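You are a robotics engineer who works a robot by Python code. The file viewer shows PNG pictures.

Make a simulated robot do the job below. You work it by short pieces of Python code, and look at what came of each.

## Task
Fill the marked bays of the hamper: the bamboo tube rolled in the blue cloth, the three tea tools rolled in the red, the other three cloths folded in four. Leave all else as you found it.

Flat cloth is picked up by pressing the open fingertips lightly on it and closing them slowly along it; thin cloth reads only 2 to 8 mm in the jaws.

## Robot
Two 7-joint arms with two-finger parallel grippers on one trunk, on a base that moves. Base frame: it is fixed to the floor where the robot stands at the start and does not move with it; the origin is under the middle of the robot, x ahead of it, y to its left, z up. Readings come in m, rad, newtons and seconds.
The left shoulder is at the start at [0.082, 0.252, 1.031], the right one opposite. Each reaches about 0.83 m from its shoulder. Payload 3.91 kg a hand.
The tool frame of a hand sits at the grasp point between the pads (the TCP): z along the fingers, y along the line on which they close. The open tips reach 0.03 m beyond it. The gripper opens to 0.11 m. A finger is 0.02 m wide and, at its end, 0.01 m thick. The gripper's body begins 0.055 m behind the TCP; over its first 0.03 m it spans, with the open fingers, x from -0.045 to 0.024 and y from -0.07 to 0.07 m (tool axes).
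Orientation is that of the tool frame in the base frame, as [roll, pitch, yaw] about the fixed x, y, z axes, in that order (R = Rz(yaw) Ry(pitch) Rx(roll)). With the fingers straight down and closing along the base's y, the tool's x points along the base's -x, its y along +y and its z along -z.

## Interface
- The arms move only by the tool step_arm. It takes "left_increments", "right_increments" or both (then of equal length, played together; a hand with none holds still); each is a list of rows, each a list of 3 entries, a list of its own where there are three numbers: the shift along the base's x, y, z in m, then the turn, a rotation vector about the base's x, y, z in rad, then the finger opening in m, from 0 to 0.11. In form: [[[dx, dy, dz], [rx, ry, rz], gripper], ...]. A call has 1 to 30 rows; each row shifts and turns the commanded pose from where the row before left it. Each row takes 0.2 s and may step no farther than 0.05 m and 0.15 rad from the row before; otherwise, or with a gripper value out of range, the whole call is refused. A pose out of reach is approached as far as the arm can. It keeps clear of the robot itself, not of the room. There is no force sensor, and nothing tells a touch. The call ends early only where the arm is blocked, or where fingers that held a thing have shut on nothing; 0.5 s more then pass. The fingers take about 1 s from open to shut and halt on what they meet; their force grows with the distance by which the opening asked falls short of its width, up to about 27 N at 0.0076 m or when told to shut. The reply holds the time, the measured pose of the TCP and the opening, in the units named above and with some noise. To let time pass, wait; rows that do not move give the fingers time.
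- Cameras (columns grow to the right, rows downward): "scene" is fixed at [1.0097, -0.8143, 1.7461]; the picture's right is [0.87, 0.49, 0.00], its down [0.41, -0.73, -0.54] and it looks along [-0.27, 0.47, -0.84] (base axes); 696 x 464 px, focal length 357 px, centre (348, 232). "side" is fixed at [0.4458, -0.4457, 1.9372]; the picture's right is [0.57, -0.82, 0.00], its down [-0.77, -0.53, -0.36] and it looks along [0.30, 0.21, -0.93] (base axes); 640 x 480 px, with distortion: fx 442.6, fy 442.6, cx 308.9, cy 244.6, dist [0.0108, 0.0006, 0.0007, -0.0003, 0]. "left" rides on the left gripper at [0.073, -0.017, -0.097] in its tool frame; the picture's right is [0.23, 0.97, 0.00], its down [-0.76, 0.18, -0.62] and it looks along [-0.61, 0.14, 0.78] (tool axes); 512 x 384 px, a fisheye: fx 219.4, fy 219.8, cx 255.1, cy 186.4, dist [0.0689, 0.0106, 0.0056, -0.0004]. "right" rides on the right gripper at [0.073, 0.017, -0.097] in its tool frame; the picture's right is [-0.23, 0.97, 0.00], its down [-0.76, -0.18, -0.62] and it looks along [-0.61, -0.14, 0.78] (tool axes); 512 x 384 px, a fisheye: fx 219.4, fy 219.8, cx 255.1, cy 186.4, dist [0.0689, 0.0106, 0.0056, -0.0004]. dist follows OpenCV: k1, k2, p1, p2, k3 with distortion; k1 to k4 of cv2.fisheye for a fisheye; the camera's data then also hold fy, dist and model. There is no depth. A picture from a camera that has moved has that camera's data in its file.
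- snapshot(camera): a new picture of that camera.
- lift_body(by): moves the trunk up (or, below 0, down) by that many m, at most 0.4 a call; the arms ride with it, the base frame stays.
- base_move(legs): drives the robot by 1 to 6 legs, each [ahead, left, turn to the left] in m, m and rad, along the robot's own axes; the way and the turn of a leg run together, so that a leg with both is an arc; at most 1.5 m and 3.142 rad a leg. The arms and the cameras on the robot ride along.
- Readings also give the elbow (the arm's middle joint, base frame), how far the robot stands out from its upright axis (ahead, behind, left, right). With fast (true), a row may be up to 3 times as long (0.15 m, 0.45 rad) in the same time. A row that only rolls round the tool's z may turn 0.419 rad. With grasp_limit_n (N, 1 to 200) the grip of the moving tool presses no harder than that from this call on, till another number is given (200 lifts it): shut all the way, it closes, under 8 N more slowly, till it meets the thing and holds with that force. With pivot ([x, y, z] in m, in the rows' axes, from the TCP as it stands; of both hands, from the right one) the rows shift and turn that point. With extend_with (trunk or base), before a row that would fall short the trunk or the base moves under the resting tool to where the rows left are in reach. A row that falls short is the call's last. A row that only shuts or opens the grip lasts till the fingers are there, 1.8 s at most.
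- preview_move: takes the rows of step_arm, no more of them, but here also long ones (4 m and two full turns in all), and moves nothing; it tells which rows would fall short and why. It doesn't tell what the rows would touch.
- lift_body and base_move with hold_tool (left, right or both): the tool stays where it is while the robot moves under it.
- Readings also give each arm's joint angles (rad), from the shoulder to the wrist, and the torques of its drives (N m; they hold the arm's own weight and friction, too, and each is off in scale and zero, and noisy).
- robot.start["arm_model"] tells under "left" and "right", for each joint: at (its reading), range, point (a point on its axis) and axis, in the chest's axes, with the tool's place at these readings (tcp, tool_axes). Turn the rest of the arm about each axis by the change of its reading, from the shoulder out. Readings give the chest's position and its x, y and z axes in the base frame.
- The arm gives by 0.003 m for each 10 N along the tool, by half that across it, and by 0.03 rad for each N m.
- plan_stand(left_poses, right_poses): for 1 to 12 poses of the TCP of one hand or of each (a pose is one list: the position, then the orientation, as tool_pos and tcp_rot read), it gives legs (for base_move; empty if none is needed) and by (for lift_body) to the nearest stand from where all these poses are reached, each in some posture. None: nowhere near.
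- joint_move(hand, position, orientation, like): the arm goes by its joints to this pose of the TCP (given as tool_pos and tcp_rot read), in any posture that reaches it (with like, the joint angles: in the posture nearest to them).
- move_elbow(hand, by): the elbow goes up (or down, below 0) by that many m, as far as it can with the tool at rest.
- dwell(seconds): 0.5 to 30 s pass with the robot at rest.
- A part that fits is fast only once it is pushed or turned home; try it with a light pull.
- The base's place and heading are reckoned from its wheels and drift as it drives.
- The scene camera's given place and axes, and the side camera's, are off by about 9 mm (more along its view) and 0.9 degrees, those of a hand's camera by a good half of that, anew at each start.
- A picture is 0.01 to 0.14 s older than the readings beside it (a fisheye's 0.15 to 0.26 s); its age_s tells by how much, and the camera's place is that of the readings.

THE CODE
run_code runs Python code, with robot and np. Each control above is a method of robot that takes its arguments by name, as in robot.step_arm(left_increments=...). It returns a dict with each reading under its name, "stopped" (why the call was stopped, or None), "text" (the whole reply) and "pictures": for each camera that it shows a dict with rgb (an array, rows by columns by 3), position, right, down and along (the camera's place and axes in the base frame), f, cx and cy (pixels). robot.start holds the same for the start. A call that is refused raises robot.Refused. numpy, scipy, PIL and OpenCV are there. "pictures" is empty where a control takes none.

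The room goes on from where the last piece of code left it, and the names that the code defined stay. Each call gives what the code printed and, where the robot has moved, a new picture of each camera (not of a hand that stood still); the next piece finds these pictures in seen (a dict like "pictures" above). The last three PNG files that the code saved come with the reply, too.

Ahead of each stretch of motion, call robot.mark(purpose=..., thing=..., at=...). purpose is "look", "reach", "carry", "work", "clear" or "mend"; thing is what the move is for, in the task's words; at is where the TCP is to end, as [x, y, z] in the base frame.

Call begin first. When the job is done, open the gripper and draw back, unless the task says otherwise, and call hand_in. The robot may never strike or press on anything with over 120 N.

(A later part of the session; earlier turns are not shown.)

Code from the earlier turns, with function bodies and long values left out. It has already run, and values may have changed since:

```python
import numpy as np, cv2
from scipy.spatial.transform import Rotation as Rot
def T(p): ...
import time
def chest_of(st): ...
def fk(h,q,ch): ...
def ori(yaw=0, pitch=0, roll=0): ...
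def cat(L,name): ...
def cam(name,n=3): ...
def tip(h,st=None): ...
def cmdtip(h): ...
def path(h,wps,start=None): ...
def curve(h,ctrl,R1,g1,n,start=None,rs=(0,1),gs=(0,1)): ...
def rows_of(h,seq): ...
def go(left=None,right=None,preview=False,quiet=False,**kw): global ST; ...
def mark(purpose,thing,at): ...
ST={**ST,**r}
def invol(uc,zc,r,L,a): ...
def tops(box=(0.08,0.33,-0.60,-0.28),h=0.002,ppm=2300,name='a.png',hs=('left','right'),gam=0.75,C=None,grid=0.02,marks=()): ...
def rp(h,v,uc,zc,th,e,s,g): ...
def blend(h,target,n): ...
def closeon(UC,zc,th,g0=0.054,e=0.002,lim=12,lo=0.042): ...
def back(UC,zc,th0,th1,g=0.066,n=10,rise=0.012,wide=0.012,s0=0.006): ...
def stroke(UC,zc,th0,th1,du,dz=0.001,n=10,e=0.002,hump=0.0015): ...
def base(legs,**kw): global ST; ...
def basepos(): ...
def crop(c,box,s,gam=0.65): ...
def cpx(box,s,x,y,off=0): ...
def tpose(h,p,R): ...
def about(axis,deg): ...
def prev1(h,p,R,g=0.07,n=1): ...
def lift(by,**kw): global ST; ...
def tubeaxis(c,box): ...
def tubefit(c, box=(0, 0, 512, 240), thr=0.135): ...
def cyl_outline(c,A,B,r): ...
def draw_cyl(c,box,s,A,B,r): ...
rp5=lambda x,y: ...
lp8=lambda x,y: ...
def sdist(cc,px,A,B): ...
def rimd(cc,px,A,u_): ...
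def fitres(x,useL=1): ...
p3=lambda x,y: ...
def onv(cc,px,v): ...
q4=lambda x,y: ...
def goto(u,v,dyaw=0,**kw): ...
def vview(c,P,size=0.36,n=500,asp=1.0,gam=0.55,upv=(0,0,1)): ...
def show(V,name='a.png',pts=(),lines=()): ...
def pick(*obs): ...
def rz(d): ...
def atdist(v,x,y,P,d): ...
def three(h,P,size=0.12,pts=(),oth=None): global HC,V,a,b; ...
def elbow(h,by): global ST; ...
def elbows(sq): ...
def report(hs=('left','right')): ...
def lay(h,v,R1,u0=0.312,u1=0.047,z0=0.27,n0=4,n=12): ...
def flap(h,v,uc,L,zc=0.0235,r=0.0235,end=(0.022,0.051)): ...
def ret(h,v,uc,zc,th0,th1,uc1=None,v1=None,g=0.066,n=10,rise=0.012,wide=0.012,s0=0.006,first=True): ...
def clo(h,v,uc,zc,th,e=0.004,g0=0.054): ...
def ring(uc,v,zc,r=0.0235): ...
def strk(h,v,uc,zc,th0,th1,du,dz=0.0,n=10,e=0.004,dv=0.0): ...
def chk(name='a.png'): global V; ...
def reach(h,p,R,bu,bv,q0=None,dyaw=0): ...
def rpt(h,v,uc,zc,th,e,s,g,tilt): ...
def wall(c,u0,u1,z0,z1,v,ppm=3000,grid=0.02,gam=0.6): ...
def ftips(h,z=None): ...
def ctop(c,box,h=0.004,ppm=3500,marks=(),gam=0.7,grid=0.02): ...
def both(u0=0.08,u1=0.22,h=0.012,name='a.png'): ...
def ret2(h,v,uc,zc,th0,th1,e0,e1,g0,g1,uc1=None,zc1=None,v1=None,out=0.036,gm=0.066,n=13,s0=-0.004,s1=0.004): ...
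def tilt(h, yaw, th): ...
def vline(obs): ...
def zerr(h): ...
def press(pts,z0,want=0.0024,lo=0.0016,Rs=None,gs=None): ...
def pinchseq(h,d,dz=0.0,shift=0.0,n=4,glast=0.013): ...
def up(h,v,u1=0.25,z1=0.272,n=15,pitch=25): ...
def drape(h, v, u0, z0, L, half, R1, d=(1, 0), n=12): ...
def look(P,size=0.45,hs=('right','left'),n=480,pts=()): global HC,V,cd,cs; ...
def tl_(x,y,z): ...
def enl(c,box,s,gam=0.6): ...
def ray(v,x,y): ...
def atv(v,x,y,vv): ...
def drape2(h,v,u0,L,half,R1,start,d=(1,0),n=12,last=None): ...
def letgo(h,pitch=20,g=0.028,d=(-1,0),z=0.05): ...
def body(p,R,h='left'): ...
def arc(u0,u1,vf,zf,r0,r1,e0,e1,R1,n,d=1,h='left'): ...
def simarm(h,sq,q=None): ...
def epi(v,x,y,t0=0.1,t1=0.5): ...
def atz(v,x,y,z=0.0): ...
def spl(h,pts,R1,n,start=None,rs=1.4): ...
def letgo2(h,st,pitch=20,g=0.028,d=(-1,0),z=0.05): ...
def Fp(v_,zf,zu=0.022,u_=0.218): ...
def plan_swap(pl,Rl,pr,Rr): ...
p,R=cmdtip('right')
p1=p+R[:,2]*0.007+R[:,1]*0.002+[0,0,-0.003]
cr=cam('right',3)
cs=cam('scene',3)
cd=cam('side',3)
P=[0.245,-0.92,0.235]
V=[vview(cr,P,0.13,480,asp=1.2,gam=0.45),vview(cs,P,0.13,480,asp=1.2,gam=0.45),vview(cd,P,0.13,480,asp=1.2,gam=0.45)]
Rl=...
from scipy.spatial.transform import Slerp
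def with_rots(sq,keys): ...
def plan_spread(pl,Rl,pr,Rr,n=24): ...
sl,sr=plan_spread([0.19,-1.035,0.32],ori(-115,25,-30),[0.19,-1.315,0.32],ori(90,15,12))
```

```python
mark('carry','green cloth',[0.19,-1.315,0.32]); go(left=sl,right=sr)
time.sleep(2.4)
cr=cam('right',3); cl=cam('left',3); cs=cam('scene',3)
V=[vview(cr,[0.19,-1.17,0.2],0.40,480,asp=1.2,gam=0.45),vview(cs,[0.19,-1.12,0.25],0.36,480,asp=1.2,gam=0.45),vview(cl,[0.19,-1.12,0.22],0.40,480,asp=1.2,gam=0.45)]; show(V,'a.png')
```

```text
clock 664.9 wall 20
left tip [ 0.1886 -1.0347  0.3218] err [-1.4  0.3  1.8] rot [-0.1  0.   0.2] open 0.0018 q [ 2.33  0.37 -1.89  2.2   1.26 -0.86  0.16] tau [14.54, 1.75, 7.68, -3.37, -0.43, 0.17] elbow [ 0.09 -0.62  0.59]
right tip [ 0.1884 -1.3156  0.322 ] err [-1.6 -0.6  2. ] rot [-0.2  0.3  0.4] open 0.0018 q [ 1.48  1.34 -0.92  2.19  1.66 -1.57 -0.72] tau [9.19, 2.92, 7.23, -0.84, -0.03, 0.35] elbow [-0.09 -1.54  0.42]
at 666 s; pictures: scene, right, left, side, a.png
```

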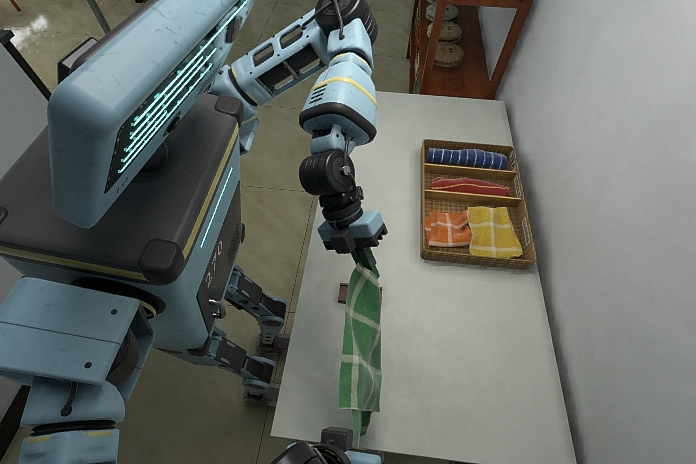

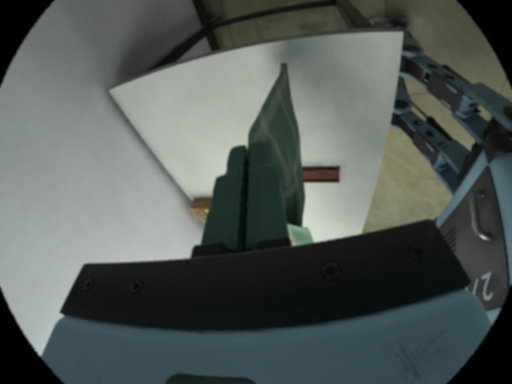

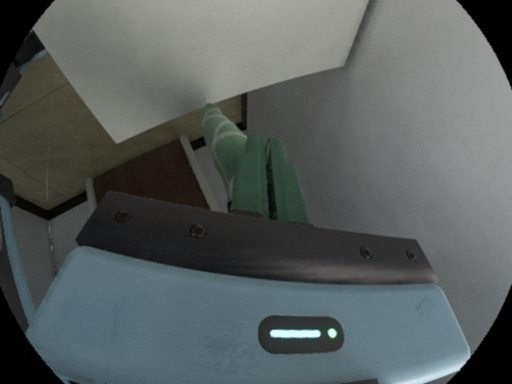

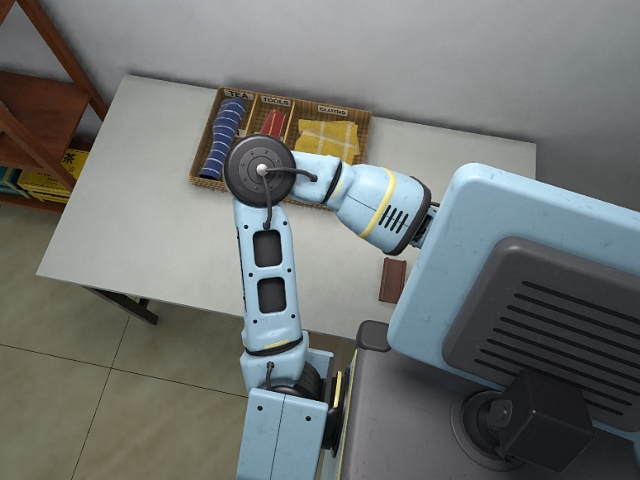

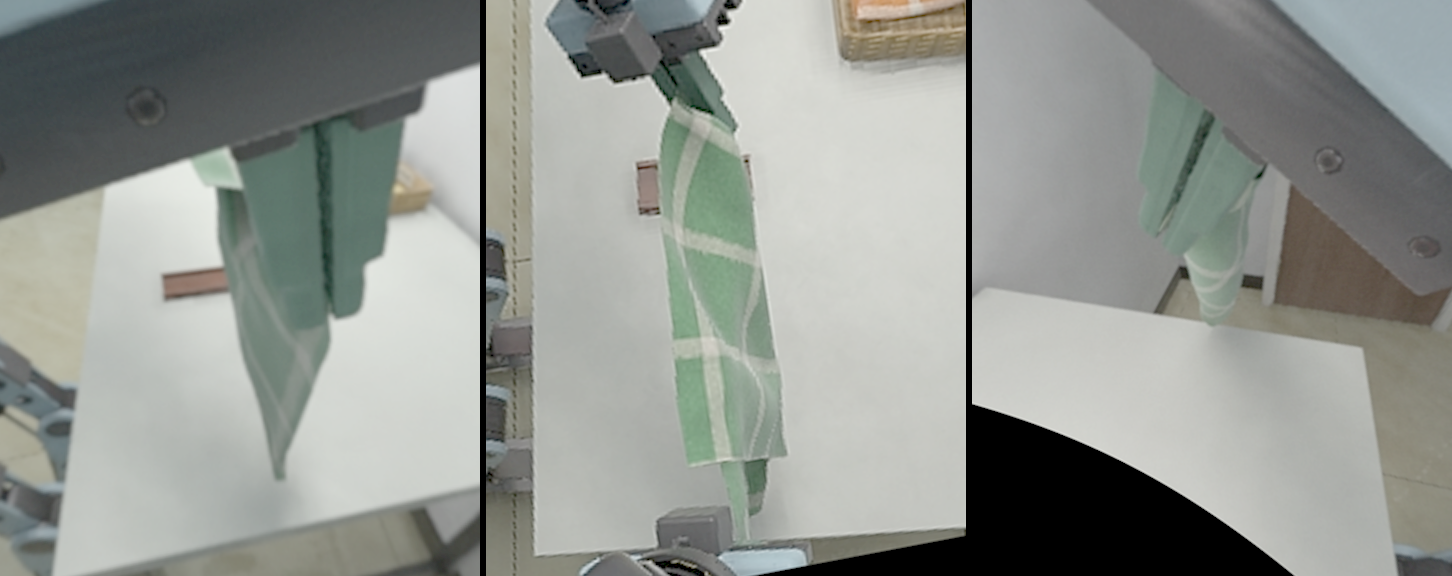

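```python
sl=curve('left',[[0.19,-1.035,0.345]],ori(-15,5,-32),0.0,13)
sr=curve('right',[[0.165,-1.315,0.29]],ori(90,15,15),0.0,13)
for h,s in(('left',sl),('right',sr)):
    q,e,lo,el=simarm(h,s); print(h,q.round(2),round(e,4),round(lo,2),el.round(2))
r=go(left=sl,right=sr,preview=True)
if 'every row' in r['text']:
    mark('mend','green cloth',[0.19,-1.035,0.345]); go(left=sl,right=sr)
    time.sleep(2.4)
    cr=cam('right',3); cl=cam('left',3); cs=cam('scene',3)
    V=[vview(cr,[0.19,-1.17,0.2],0.40,480,asp=1.2,gam=0.45),vview(cs,[0.19,-1.12,0.25],0.36,480,asp=1.2,gam=0.45),vview(cl,[0.19,-1.12,0.22],0.40,480,asp=1.2,gam=0.45)]; show(V,'a.png')
```

```text
left [ 2.22  0.45 -1.76  1.96  1.9  -0.87  1.22] 0.0 0.56 [ 0.1  -0.6   0.56]
right [ 1.38  1.47 -0.95  2.28  1.66 -1.39 -0.73] 0.0 0.42 [-0.13 -1.55  0.43]
left rows 13 max step 0.003 0.137
right rows 13 max step 0.004 0.004
every row is in reach
clock 669.0 wall 12
left tip [ 0.1884 -1.0354  0.347 ] err [-1.6 -0.4  2. ] rot [-0.   0.1  0.3] open 0.0018 q [ 2.23  0.45 -1.76  1.96  1.9  -0.87  1.23] tau [16.55, 2.28, 8.83, -2.71, -0.13, 0.54] elbow [ 0.1  -0.59  0.56]
right tip [ 0.1629 -1.3158  0.2924] err [-2.1 -0.8  2.4] rot [-0.1  0.1  0.2] open 0.0018 q [ 1.38  1.47 -0.94  2.28  1.67 -1.4  -0.74] tau [8.35, 4.08, 7.57, -0.19, -0.09, 0.22] elbow [-0.13 -1.55  0.43]
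at 672 s; pictures: scene, right, left, side, a.png
```

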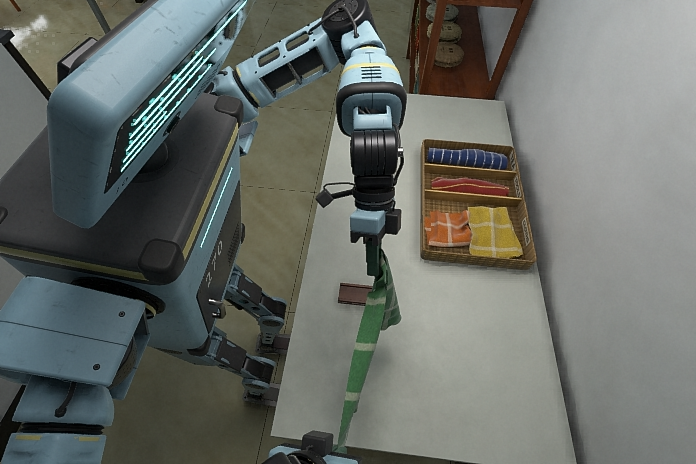

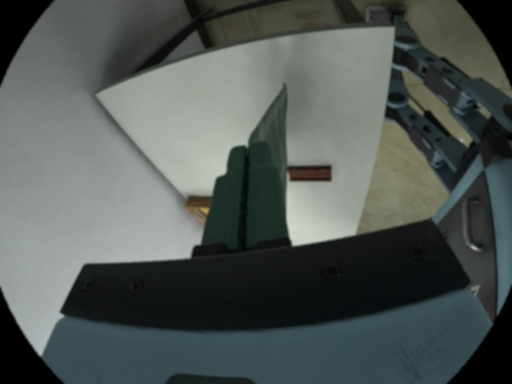

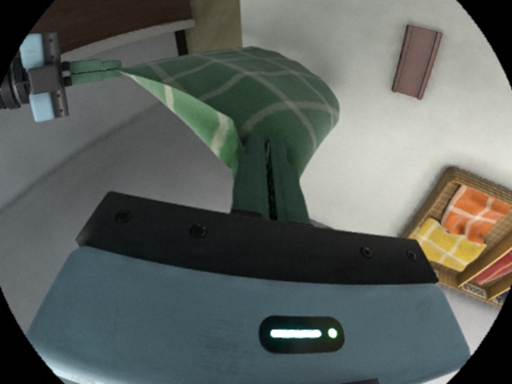

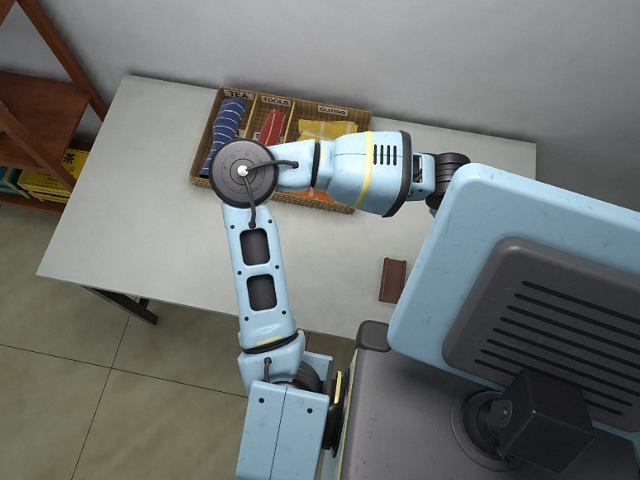

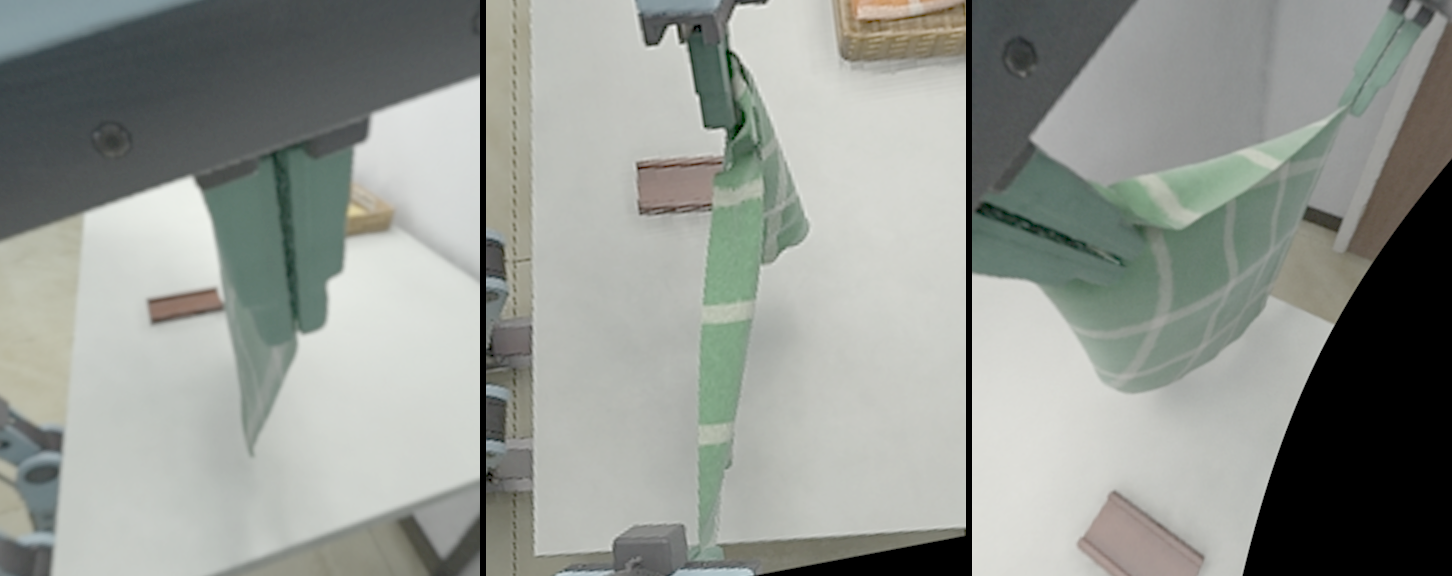

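```python
for Rl in [ori(60,0,-55),ori(75,0,-65),ori(75,10,-75),ori(85,0,-80)]:
    sl=curve('left',[[0.165,-1.025,0.315]],Rl,0.0,13)
    q,e,lo,el=simarm('left',sl); print(q.round(2),round(e,4),round(lo,2),el.round(2),'short',((-Rl[:,2]-Rl[:,0])/2**.5).round(2),'long',((Rl[:,2]-Rl[:,0])/2**.5).round(2))
    r=go(left=sl,preview=True)
```

```text
[ 2.13  0.66 -1.94  2.13  2.09 -0.37  2.18] 0.0 0.52 [ 0.08 -0.53  0.52] short [ 0.35  0.93 -0.1 ] long [ 0.35 -0.23 -0.91]
left rows 13 max step 0.005 0.106
every row is in reach
[ 2.    0.73 -1.9   2.14  2.28 -0.25  2.13] 0.0 0.48 [ 0.08 -0.51  0.48] short [ 0.18  0.93 -0.32] long [ 0.18 -0.35 -0.92]
left rows 13 max step 0.005 0.129
every row is in reach
[ 2.05  0.73 -2.1   2.27  2.21  0.18  2.15] 0.0 0.48 [ 0.07 -0.51  0.49] short [ 0.06  0.88 -0.47] long [ 0.3  -0.47 -0.83]
left rows 13 max step 0.006 0.138
every row is in reach
[ 1.61  0.81 -1.64  2.13  2.6  -0.24  1.78] 0.0 0.39 [ 0.06 -0.49  0.39] short [ 0.06  0.82 -0.57] long [ 0.06 -0.57 -0.82]
left rows 13 max step 0.006 0.148
every row is in reach
at 672 s; pictures: scene, side
```

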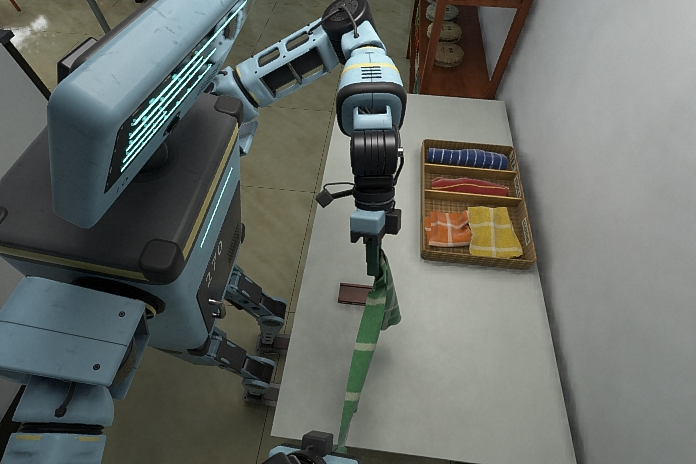

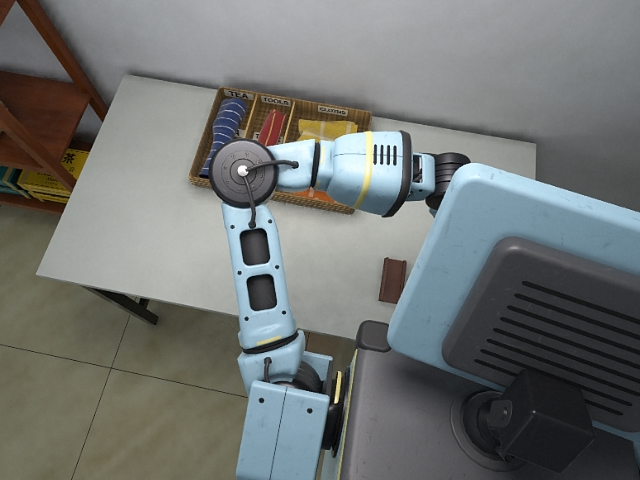

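```python
sl=curve('left',[[0.16,-1.028,0.31]],ori(75,0,-66),0.0,13)
sr=curve('right',[[0.16,-1.32,0.30]],ori(90,15,15),0.0,13)
r=go(left=sl,right=sr,preview=True)
if 'every row' in r['text']:
    mark('work','green cloth',[0.16,-1.028,0.31]); go(left=sl,right=sr)
    time.sleep(2.4)
    cr=cam('right',3); cl=cam('left',3); cs=cam('scene',3)
    V=[vview(cr,[0.17,-1.17,0.2],0.40,480,asp=1.2,gam=0.45),vview(cs,[0.17,-1.12,0.25],0.36,480,asp=1.2,gam=0.45),vview(cl,[0.17,-1.12,0.22],0.40,480,asp=1.2,gam=0.45)]; show(V,'a.png')
```

```text
left rows 13 max step 0.006 0.129
right rows 13 max step 0.001 0.000
every row is in reach
clock 675.1 wall 11
left tip [ 0.1578 -1.0275  0.3115] err [-2.2  0.5  1.5] rot [-0.3  0.1 -0. ] open 0.0018 q [ 1.98  0.73 -1.91  2.16  2.27 -0.22  2.12] tau [15.53, 1.27, 8.96, -0.2, 0.08, 0.57] elbow [ 0.07 -0.51  0.48]
right tip [ 0.1586 -1.3203  0.3023] err [-1.4 -0.3  2.3] rot [-0.1  0.2  0.2] open 0.0018 q [ 1.39  1.49 -0.92  2.28  1.7  -1.41 -0.75] tau [8.16, 4.12, 7.39, -0.8, -0.13, 0.16] elbow [-0.14 -1.55  0.44]
at 677 s; pictures: scene, right, left, side, a.png
```

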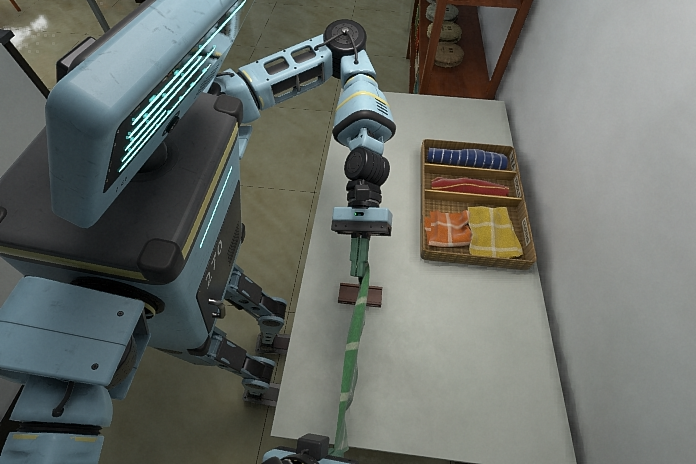

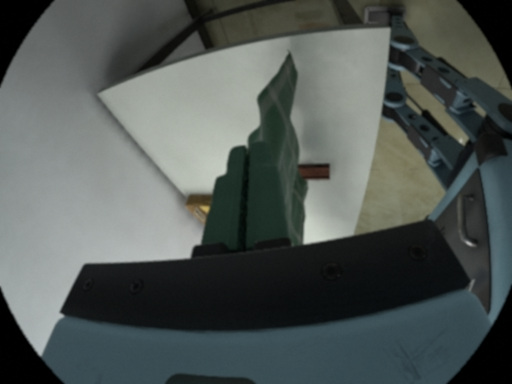

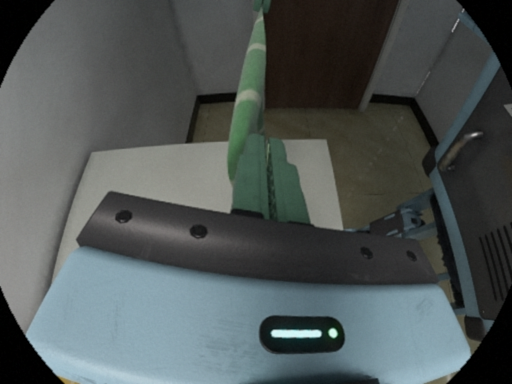

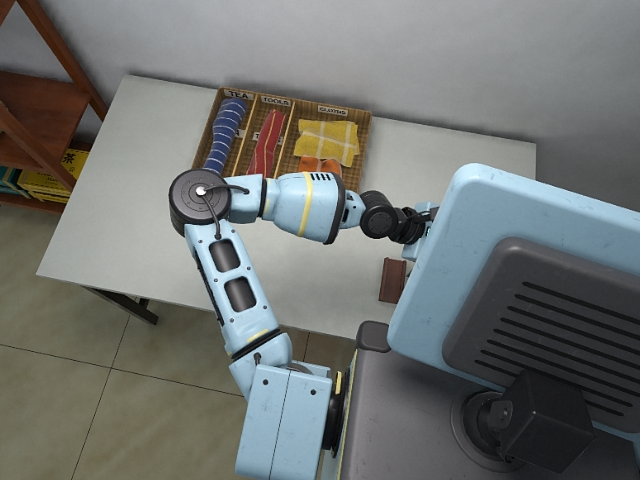

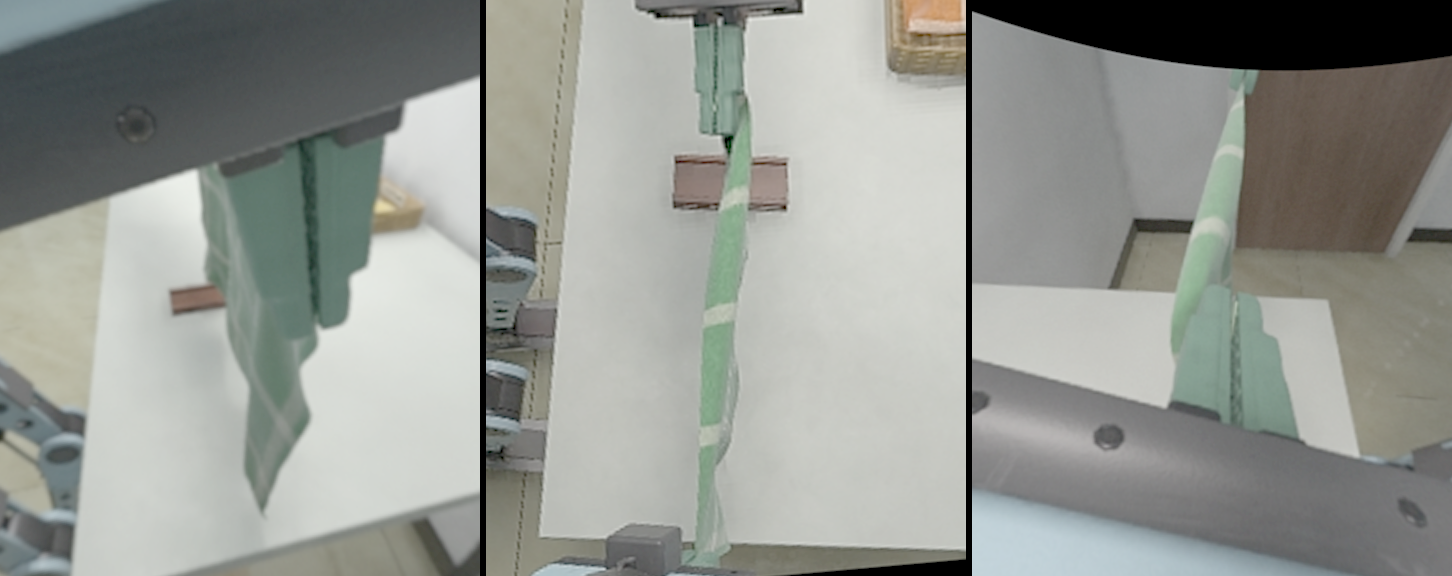

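```python
p,R=tip('right')
for vv in(-1.30,-1.315,-1.33,-1.345): X=atv(V[0],263,515,vv); print(X.round(3),round(np.linalg.norm(X-p),3))
o,d=ray(V[0],263,515); print(o.round(3),d.round(3))
for t in (0.36,0.38,0.40,0.42): X=o+d*t; print(X.round(3),round(np.linalg.norm(X-p),3))
```

```text
[ 0.156 -1.3    0.086] 0.217
[ 0.15  -1.315  0.126] 0.177
[ 0.144 -1.33   0.166] 0.137
[ 0.138 -1.345  0.206] 0.102
[ 0.11  -1.415  0.392] [ 0.14   0.348 -0.927]
[ 0.16  -1.289  0.058] 0.246
[ 0.163 -1.283  0.039] 0.266
[ 0.166 -1.276  0.021] 0.285
[ 0.169 -1.269  0.002] 0.304
at 677 s; pictures: none, as the robot has not moved
```

```python
prof=[(0.183,0.243),(0.223,0.201),(0.268,0.170),(0.313,0.151),(0.343,0.139),(0.347,0.123),(0.334,0.106)]
sr=spl('right',[[u,-1.321,z] for u,z in prof],ori(90,10,12),16)
sl=spl('left',[[u-0.003,-1.021,z-0.003] for u,z in prof],ori(70,0,-62),16)
for h,s in(('left',sl),('right',sr)):
    q,e,lo,el=simarm(h,s); print(h,q.round(2),round(e,4),round(lo,2),el.round(2))
q=simarm('left',sl)[0]; print(np.array([T(p) for p in fk('left',q,chest_of(ST))[2]]).round(3)[3:], body(*sl[-1][:2]).min(0))
r=go(left=sl,right=sr,preview=True)
if 'every row' in r['text']:
    mark('work','green cloth',[0.334,-1.321,0.106]); go(left=sl,right=sr)
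    time.sleep(1)
    cr=cam('right',3); cl=cam('left',3); cs=cam('scene',3)
    cat([ctop(cs,(0.10,0.42,-1.40,-0.92),0.002,1500,gam=0.6),ctop(cr,(0.10,0.42,-1.40,-0.92),0.002,1500,gam=0.6)],'a.png')
```

```text
left [ 1.35  0.39 -1.53  1.15  2.4  -0.74  1.33] 0.0 0.3 [ 0.1  -0.61  0.3 ]
right [ 1.25  0.93 -1.15  1.5   1.36 -1.27 -1.07] 0.0 0.34 [ 0.01 -1.47  0.34]
[[ 0.099 -0.614  0.303]
 [ 0.184 -0.659  0.266]
 [ 0.325 -0.802  0.207]
 [ 0.325 -0.85   0.181]] [ 0.25701303 -0.96951797  0.0844296 ]
left rows 16 max step 0.024 0.010
right rows 16 max step 0.023 0.009
every row is in reach
clock 680.6 wall 13
left tip [ 0.3289 -1.0225  0.1041] err [-2.1 -1.5  1.1] rot [-0.3  0.3  0.1] open 0.0018 q [ 1.34  0.4  -1.51  1.16  2.38 -0.74  1.35] tau [20.8, 2.69, 8.22, 0.93, 0.19, -0.01] elbow [ 0.1  -0.61  0.3 ]
right tip [ 0.3332 -1.3204  0.108 ] err [-0.8  0.6  2. ] rot [ 0.1 -0.   0.4] open 0.0018 q [ 1.26  0.93 -1.16  1.5   1.37 -1.27 -1.07] tau [15.4, 5.78, 8.05, 1.08, -0.28, -0.12] elbow [ 0.01 -1.47  0.34]
at 681 s; pictures: scene, right, left, side, a.png
```

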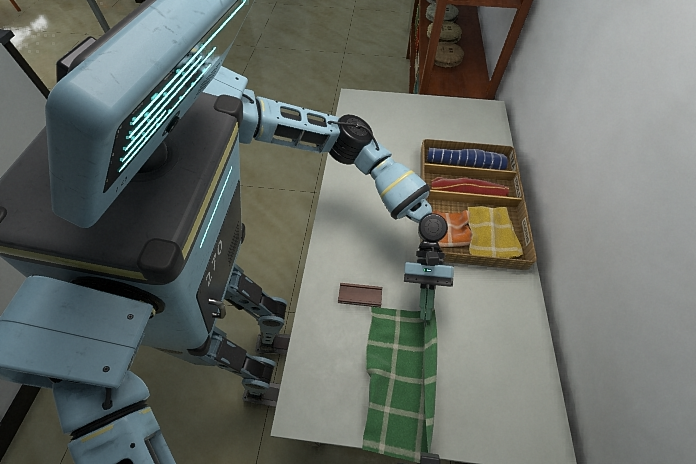

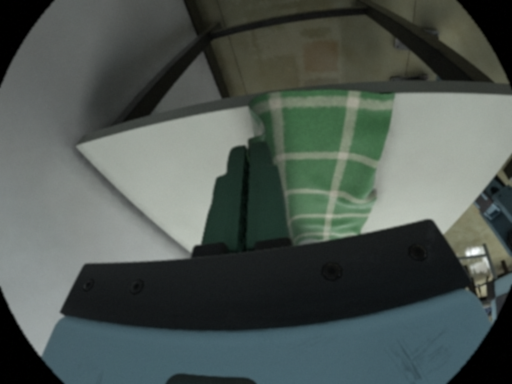

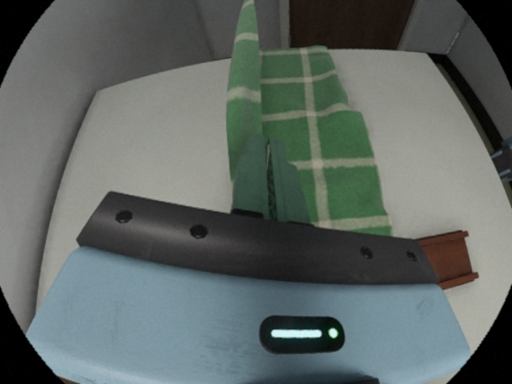

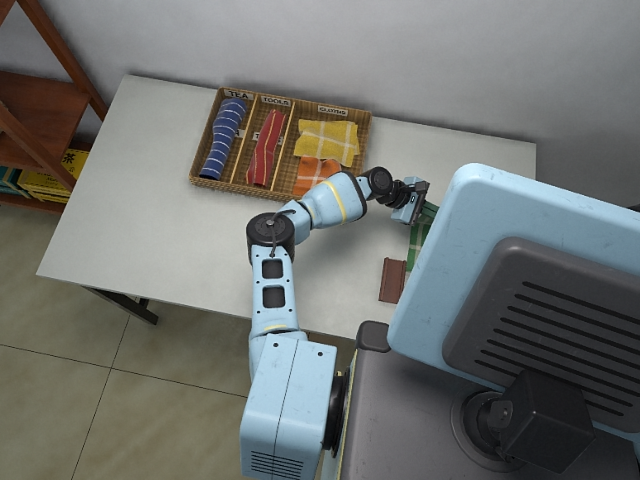

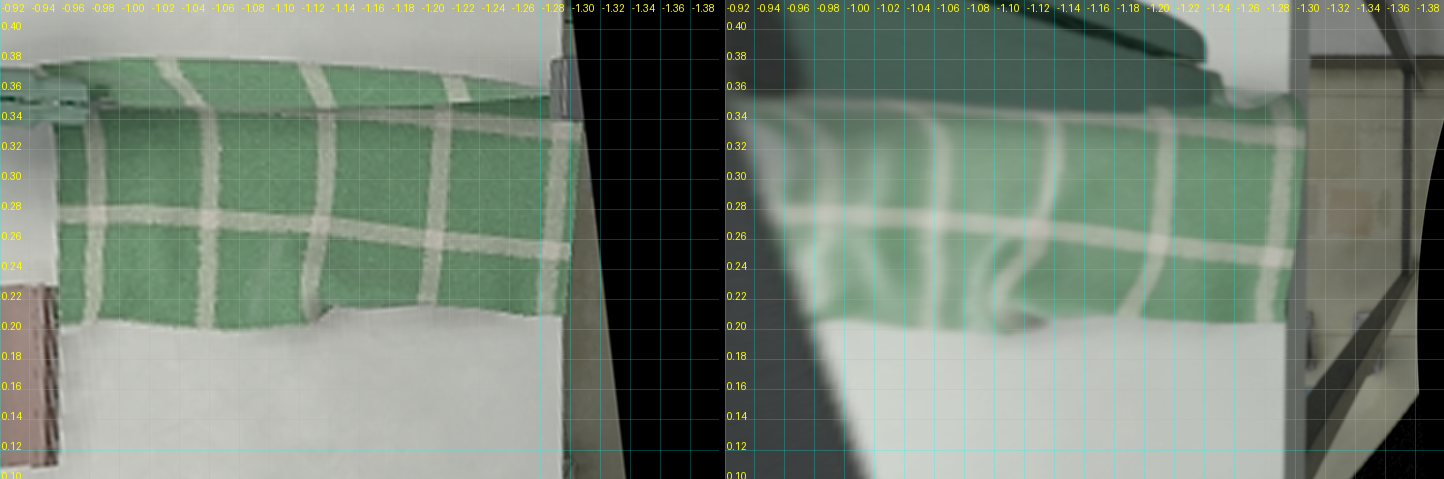

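```python
sr=spl('right',[[0.352,-1.335,0.145],[0.38,-1.352,0.165],[0.405,-1.358,0.160]],ori(90,10,12),8)
sl=spl('left',[[0.343,-1.036,0.135],[0.363,-1.053,0.150],[0.385,-1.059,0.147]],ori(70,3,-62),8)
for h,s in(('left',sl),('right',sr)):
    q,e,lo,el=simarm(h,s); print(h,q.round(2),round(e,4),round(lo,2),el.round(2))
r=go(left=sl,right=sr,preview=True)
if 'every row' in r['text']:
    mark('work','green cloth',[0.405,-1.358,0.16]); go(left=sl,right=sr)
    time.sleep(1)
    cr=cam('right',3); cl=cam('left',3); cs=cam('scene',3)
    cat([ctop(cs,(0.14,0.46,-1.40,-0.92),0.002,1500,gam=0.6),ctop(cr,(0.14,0.46,-1.40,-0.92),0.002,1500,gam=0.6)],'a.png')
```

```text
left [ 1.43  0.23 -1.49  0.92  2.38 -0.79  1.38] 0.0002 0.31 [ 0.12 -0.67  0.32]
right [ 1.44  0.78 -1.13  1.1   1.42 -1.4  -1.31] 0.0001 0.34 [ 0.05 -1.43  0.36]
left rows 8 max step 0.014 0.009
right rows 8 max step 0.018 0.000
every row is in reach
clock 682.8 wall 9
left tip [ 0.3826 -1.0608  0.1477] err [-2.4 -1.8  0.7] rot [-0.2  0.3 -0.4] open 0.0018 q [ 1.44  0.23 -1.49  0.92  2.39 -0.8   1.38] tau [21.74, 2.81, 7.01, 1.23, 0.18, 0.24] elbow [ 0.12 -0.67  0.32]
right tip [ 0.4033 -1.3582  0.162 ] err [-1.7 -0.2  2. ] rot [0.2 0.2 0.3] open 0.0018 q [ 1.45  0.78 -1.14  1.11  1.44 -1.4  -1.31] tau [18.31, 5.4, 7.21, 1.71, -0.51, 0.12] elbow [ 0.05 -1.43  0.36]
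at 683 s; pictures: scene, right, left, side, a.png
```

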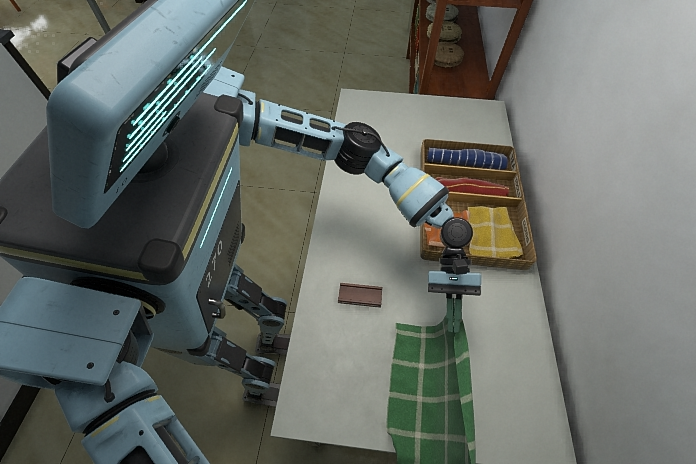

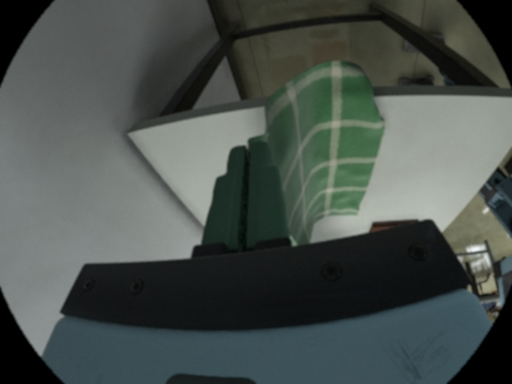

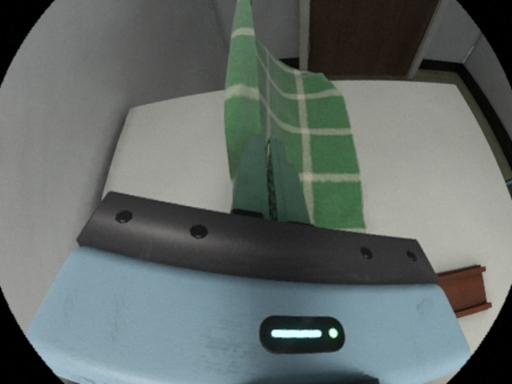

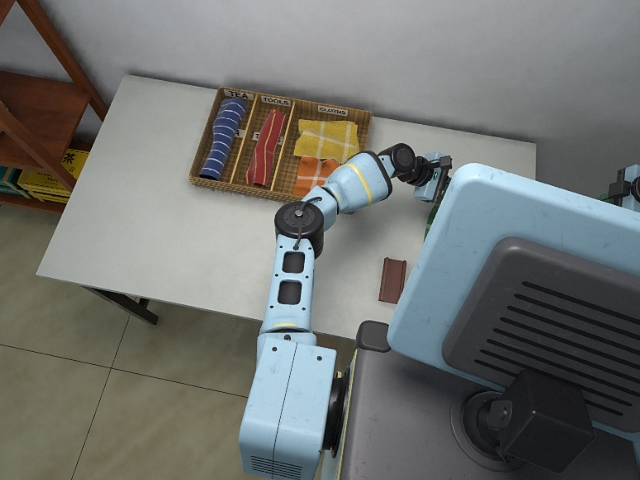

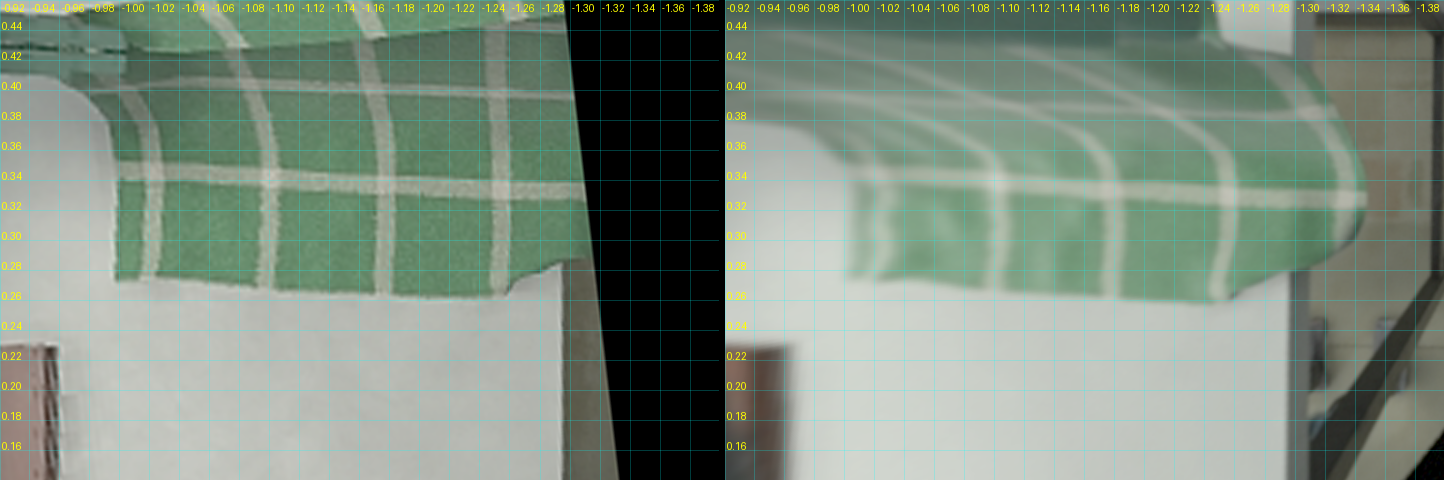

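```python
V=[vview(cr,[0.31,-1.31,0.0],0.18,700,gam=0.45),vview(cl,[0.31,-1.29,0.0],0.22,600,gam=0.45)]; show(V,'a.png')
```

```text
at 683 s; pictures: a.png
```

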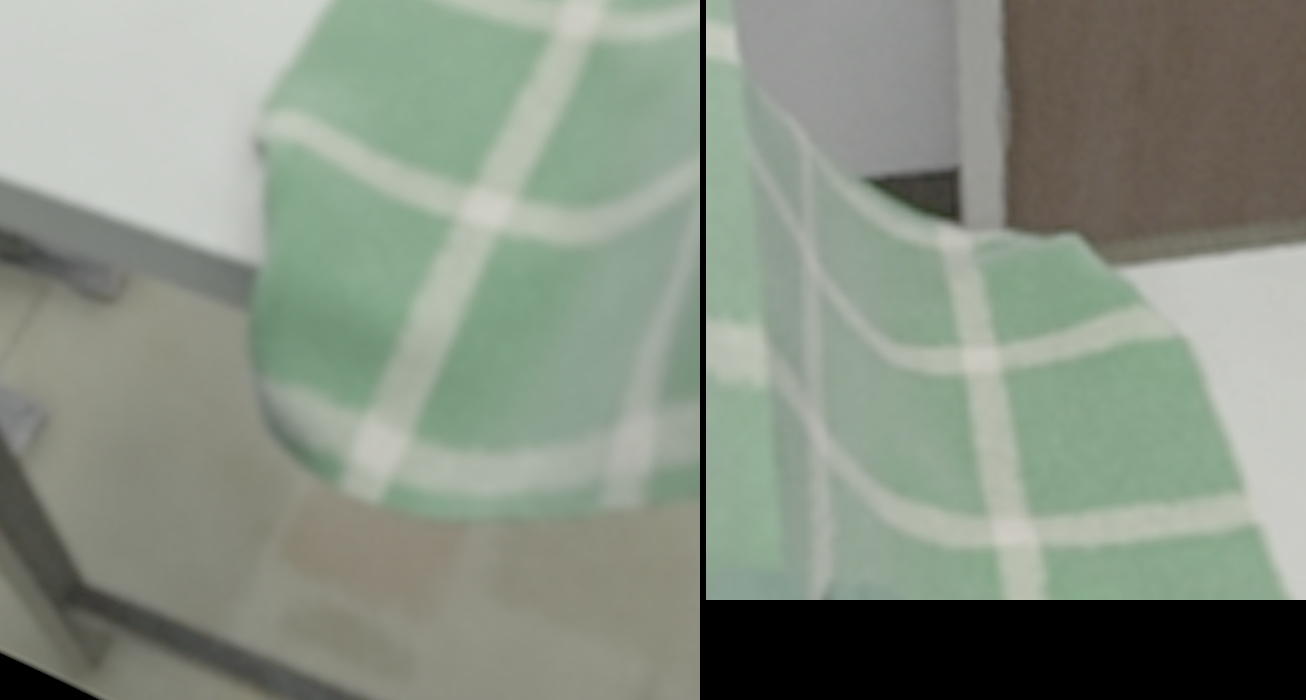

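```python
up=[(0.35,0.235),(0.29,0.29),(0.22,0.305),(0.16,0.303)]
sr=spl('right',[[u,v,z] for (u,z),v in zip(up,(-1.352,-1.345,-1.34,-1.338))],ori(90,15,15),14)
sl=spl('left',[[u-0.015,v,z-0.015] for (u,z),v in zip(up,(-1.053,-1.045,-1.04,-1.037))],ori(72,0,-64),14)
r=go(left=sl,right=sr,preview=True)
if 'every row' in r['text']:
    mark('mend','green cloth',[0.16,-1.338,0.303]); go(left=sl,right=sr)
    time.sleep(2.4)
    cr=cam('right',3); cl=cam('left',3); cs=cam('scene',3)
    V=[vview(cr,[0.17,-1.22,0.14],0.36,520,asp=1.2,gam=0.45),vview(cs,[0.17,-1.14,0.2],0.36,480,asp=1.3,gam=0.45)]; show(V,'a.png')
```

```text
left rows 14 max step 0.027 0.007
right rows 14 max step 0.027 0.010
every row is in reach
clock 686.3 wall 17
left tip [ 0.1439 -1.0379  0.2891] err [-1.1 -0.9  1.1] rot [-0.2  0.2  0.2] open 0.0018 q [ 2.04  0.66 -2.02  2.2   2.13 -0.12  2.23] tau [15.04, 2.24, 8.1, -0.17, -0.01, 0.38] elbow [ 0.09 -0.53  0.49]
right tip [ 0.1598 -1.3383  0.3057] err [-0.2 -0.3  2.7] rot [-0.2  0.   0.4] open 0.0018 q [ 1.4   1.53 -0.92  2.25  1.73 -1.41 -0.82] tau [7.64, 6.2, 7.82, -1.55, -0.45, -0.26] elbow [-0.15 -1.55  0.44]
at 689 s; pictures: scene, right, left, side, a.png
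```

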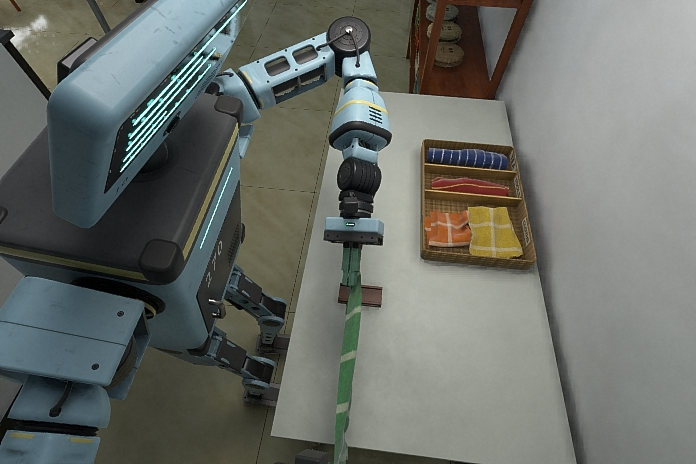

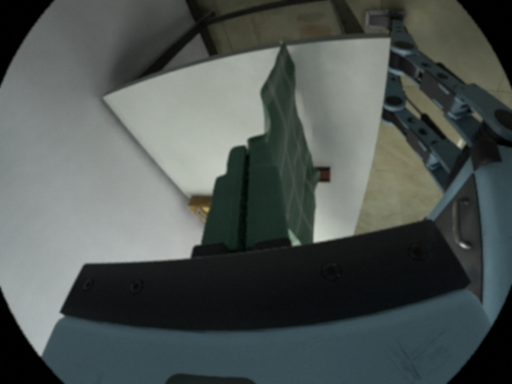

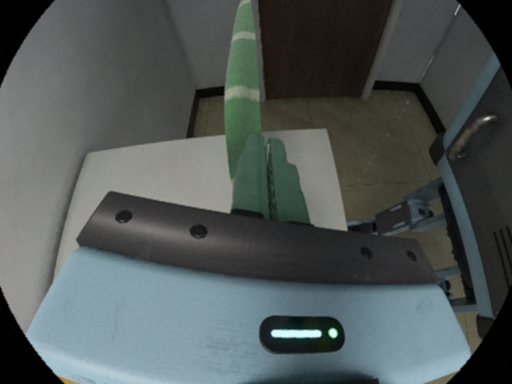

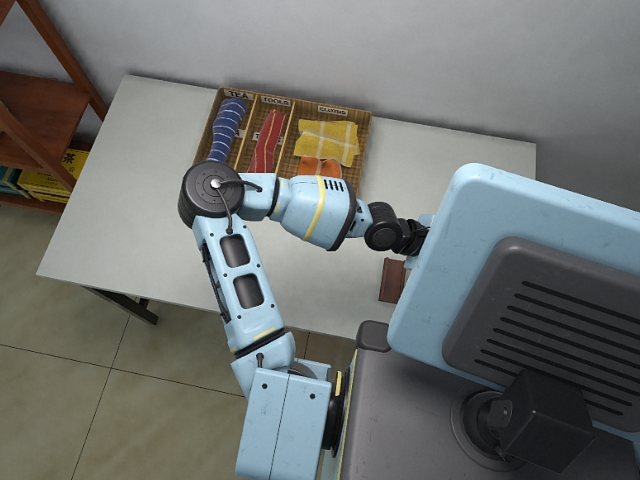

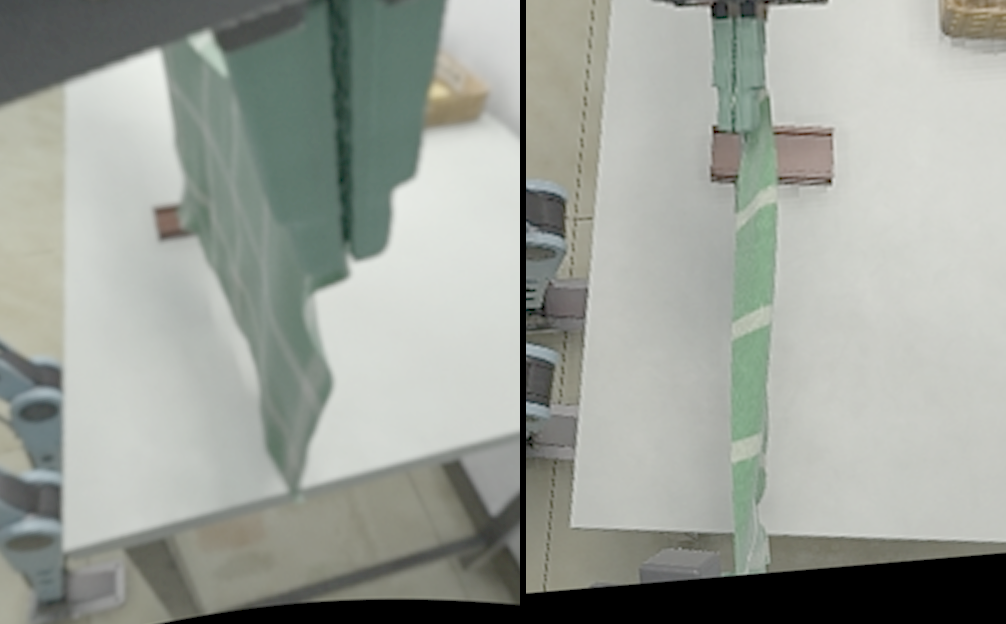

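```python
prof=[(0.19,0.279),(0.23,0.253),(0.272,0.219),(0.312,0.185),(0.35,0.157),(0.376,0.141),(0.378,0.126),(0.366,0.110)]
sr=spl('right',[[u,-1.338,z] for u,z in prof],ori(90,10,12),17)
sl=spl('left',[[u-0.017,-1.036,z-0.016] for u,z in prof],ori(68,2,-61),17)
r=go(left=sl,right=sr,preview=True); print(body(*sl[-1][:2]).min(0))
if 'every row' in r['text']:
    mark('work','green cloth',[0.366,-1.338,0.11]); go(left=sl,right=sr)
    time.sleep(1)
    cr=cam('right',3); cl=cam('left',3); cs=cam('scene',3)
    cat([ctop(cs,(0.14,0.46,-1.40,-0.92),0.002,1500,gam=0.6),ctop(cr,(0.14,0.46,-1.40,-0.92),0.002,1500,gam=0.6)],'a.png')
```

```text
left rows 17 max step 0.022 0.008
right rows 17 max step 0.023 0.008
every row is in reach
[ 0.27113814 -0.98724675  0.07494412]
clock 693.1 wall 17
left tip [ 0.3467 -1.0379  0.0956] err [-2.3 -1.9  1.6] rot [-0.2  0.4 -0.3] open 0.0018 q [ 1.34  0.32 -1.51  1.05  2.37 -0.74  1.31] tau [19.96, 3.65, 7.33, 1.16, 0.07, 0.16] elbow [ 0.1  -0.64  0.3 ]
right tip [ 0.3654 -1.3371  0.1128] err [-0.6  0.9  2.8] rot [ 0.1 -0.1  0.3] open 0.0018 q [ 1.32  0.87 -1.16  1.33  1.4  -1.29 -1.18] tau [17.05, 6.3, 7.81, 0.68, -0.52, -0.17] elbow [ 0.03 -1.45  0.34]
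at 693 s; pictures: scene, right, left, side, a.png
```

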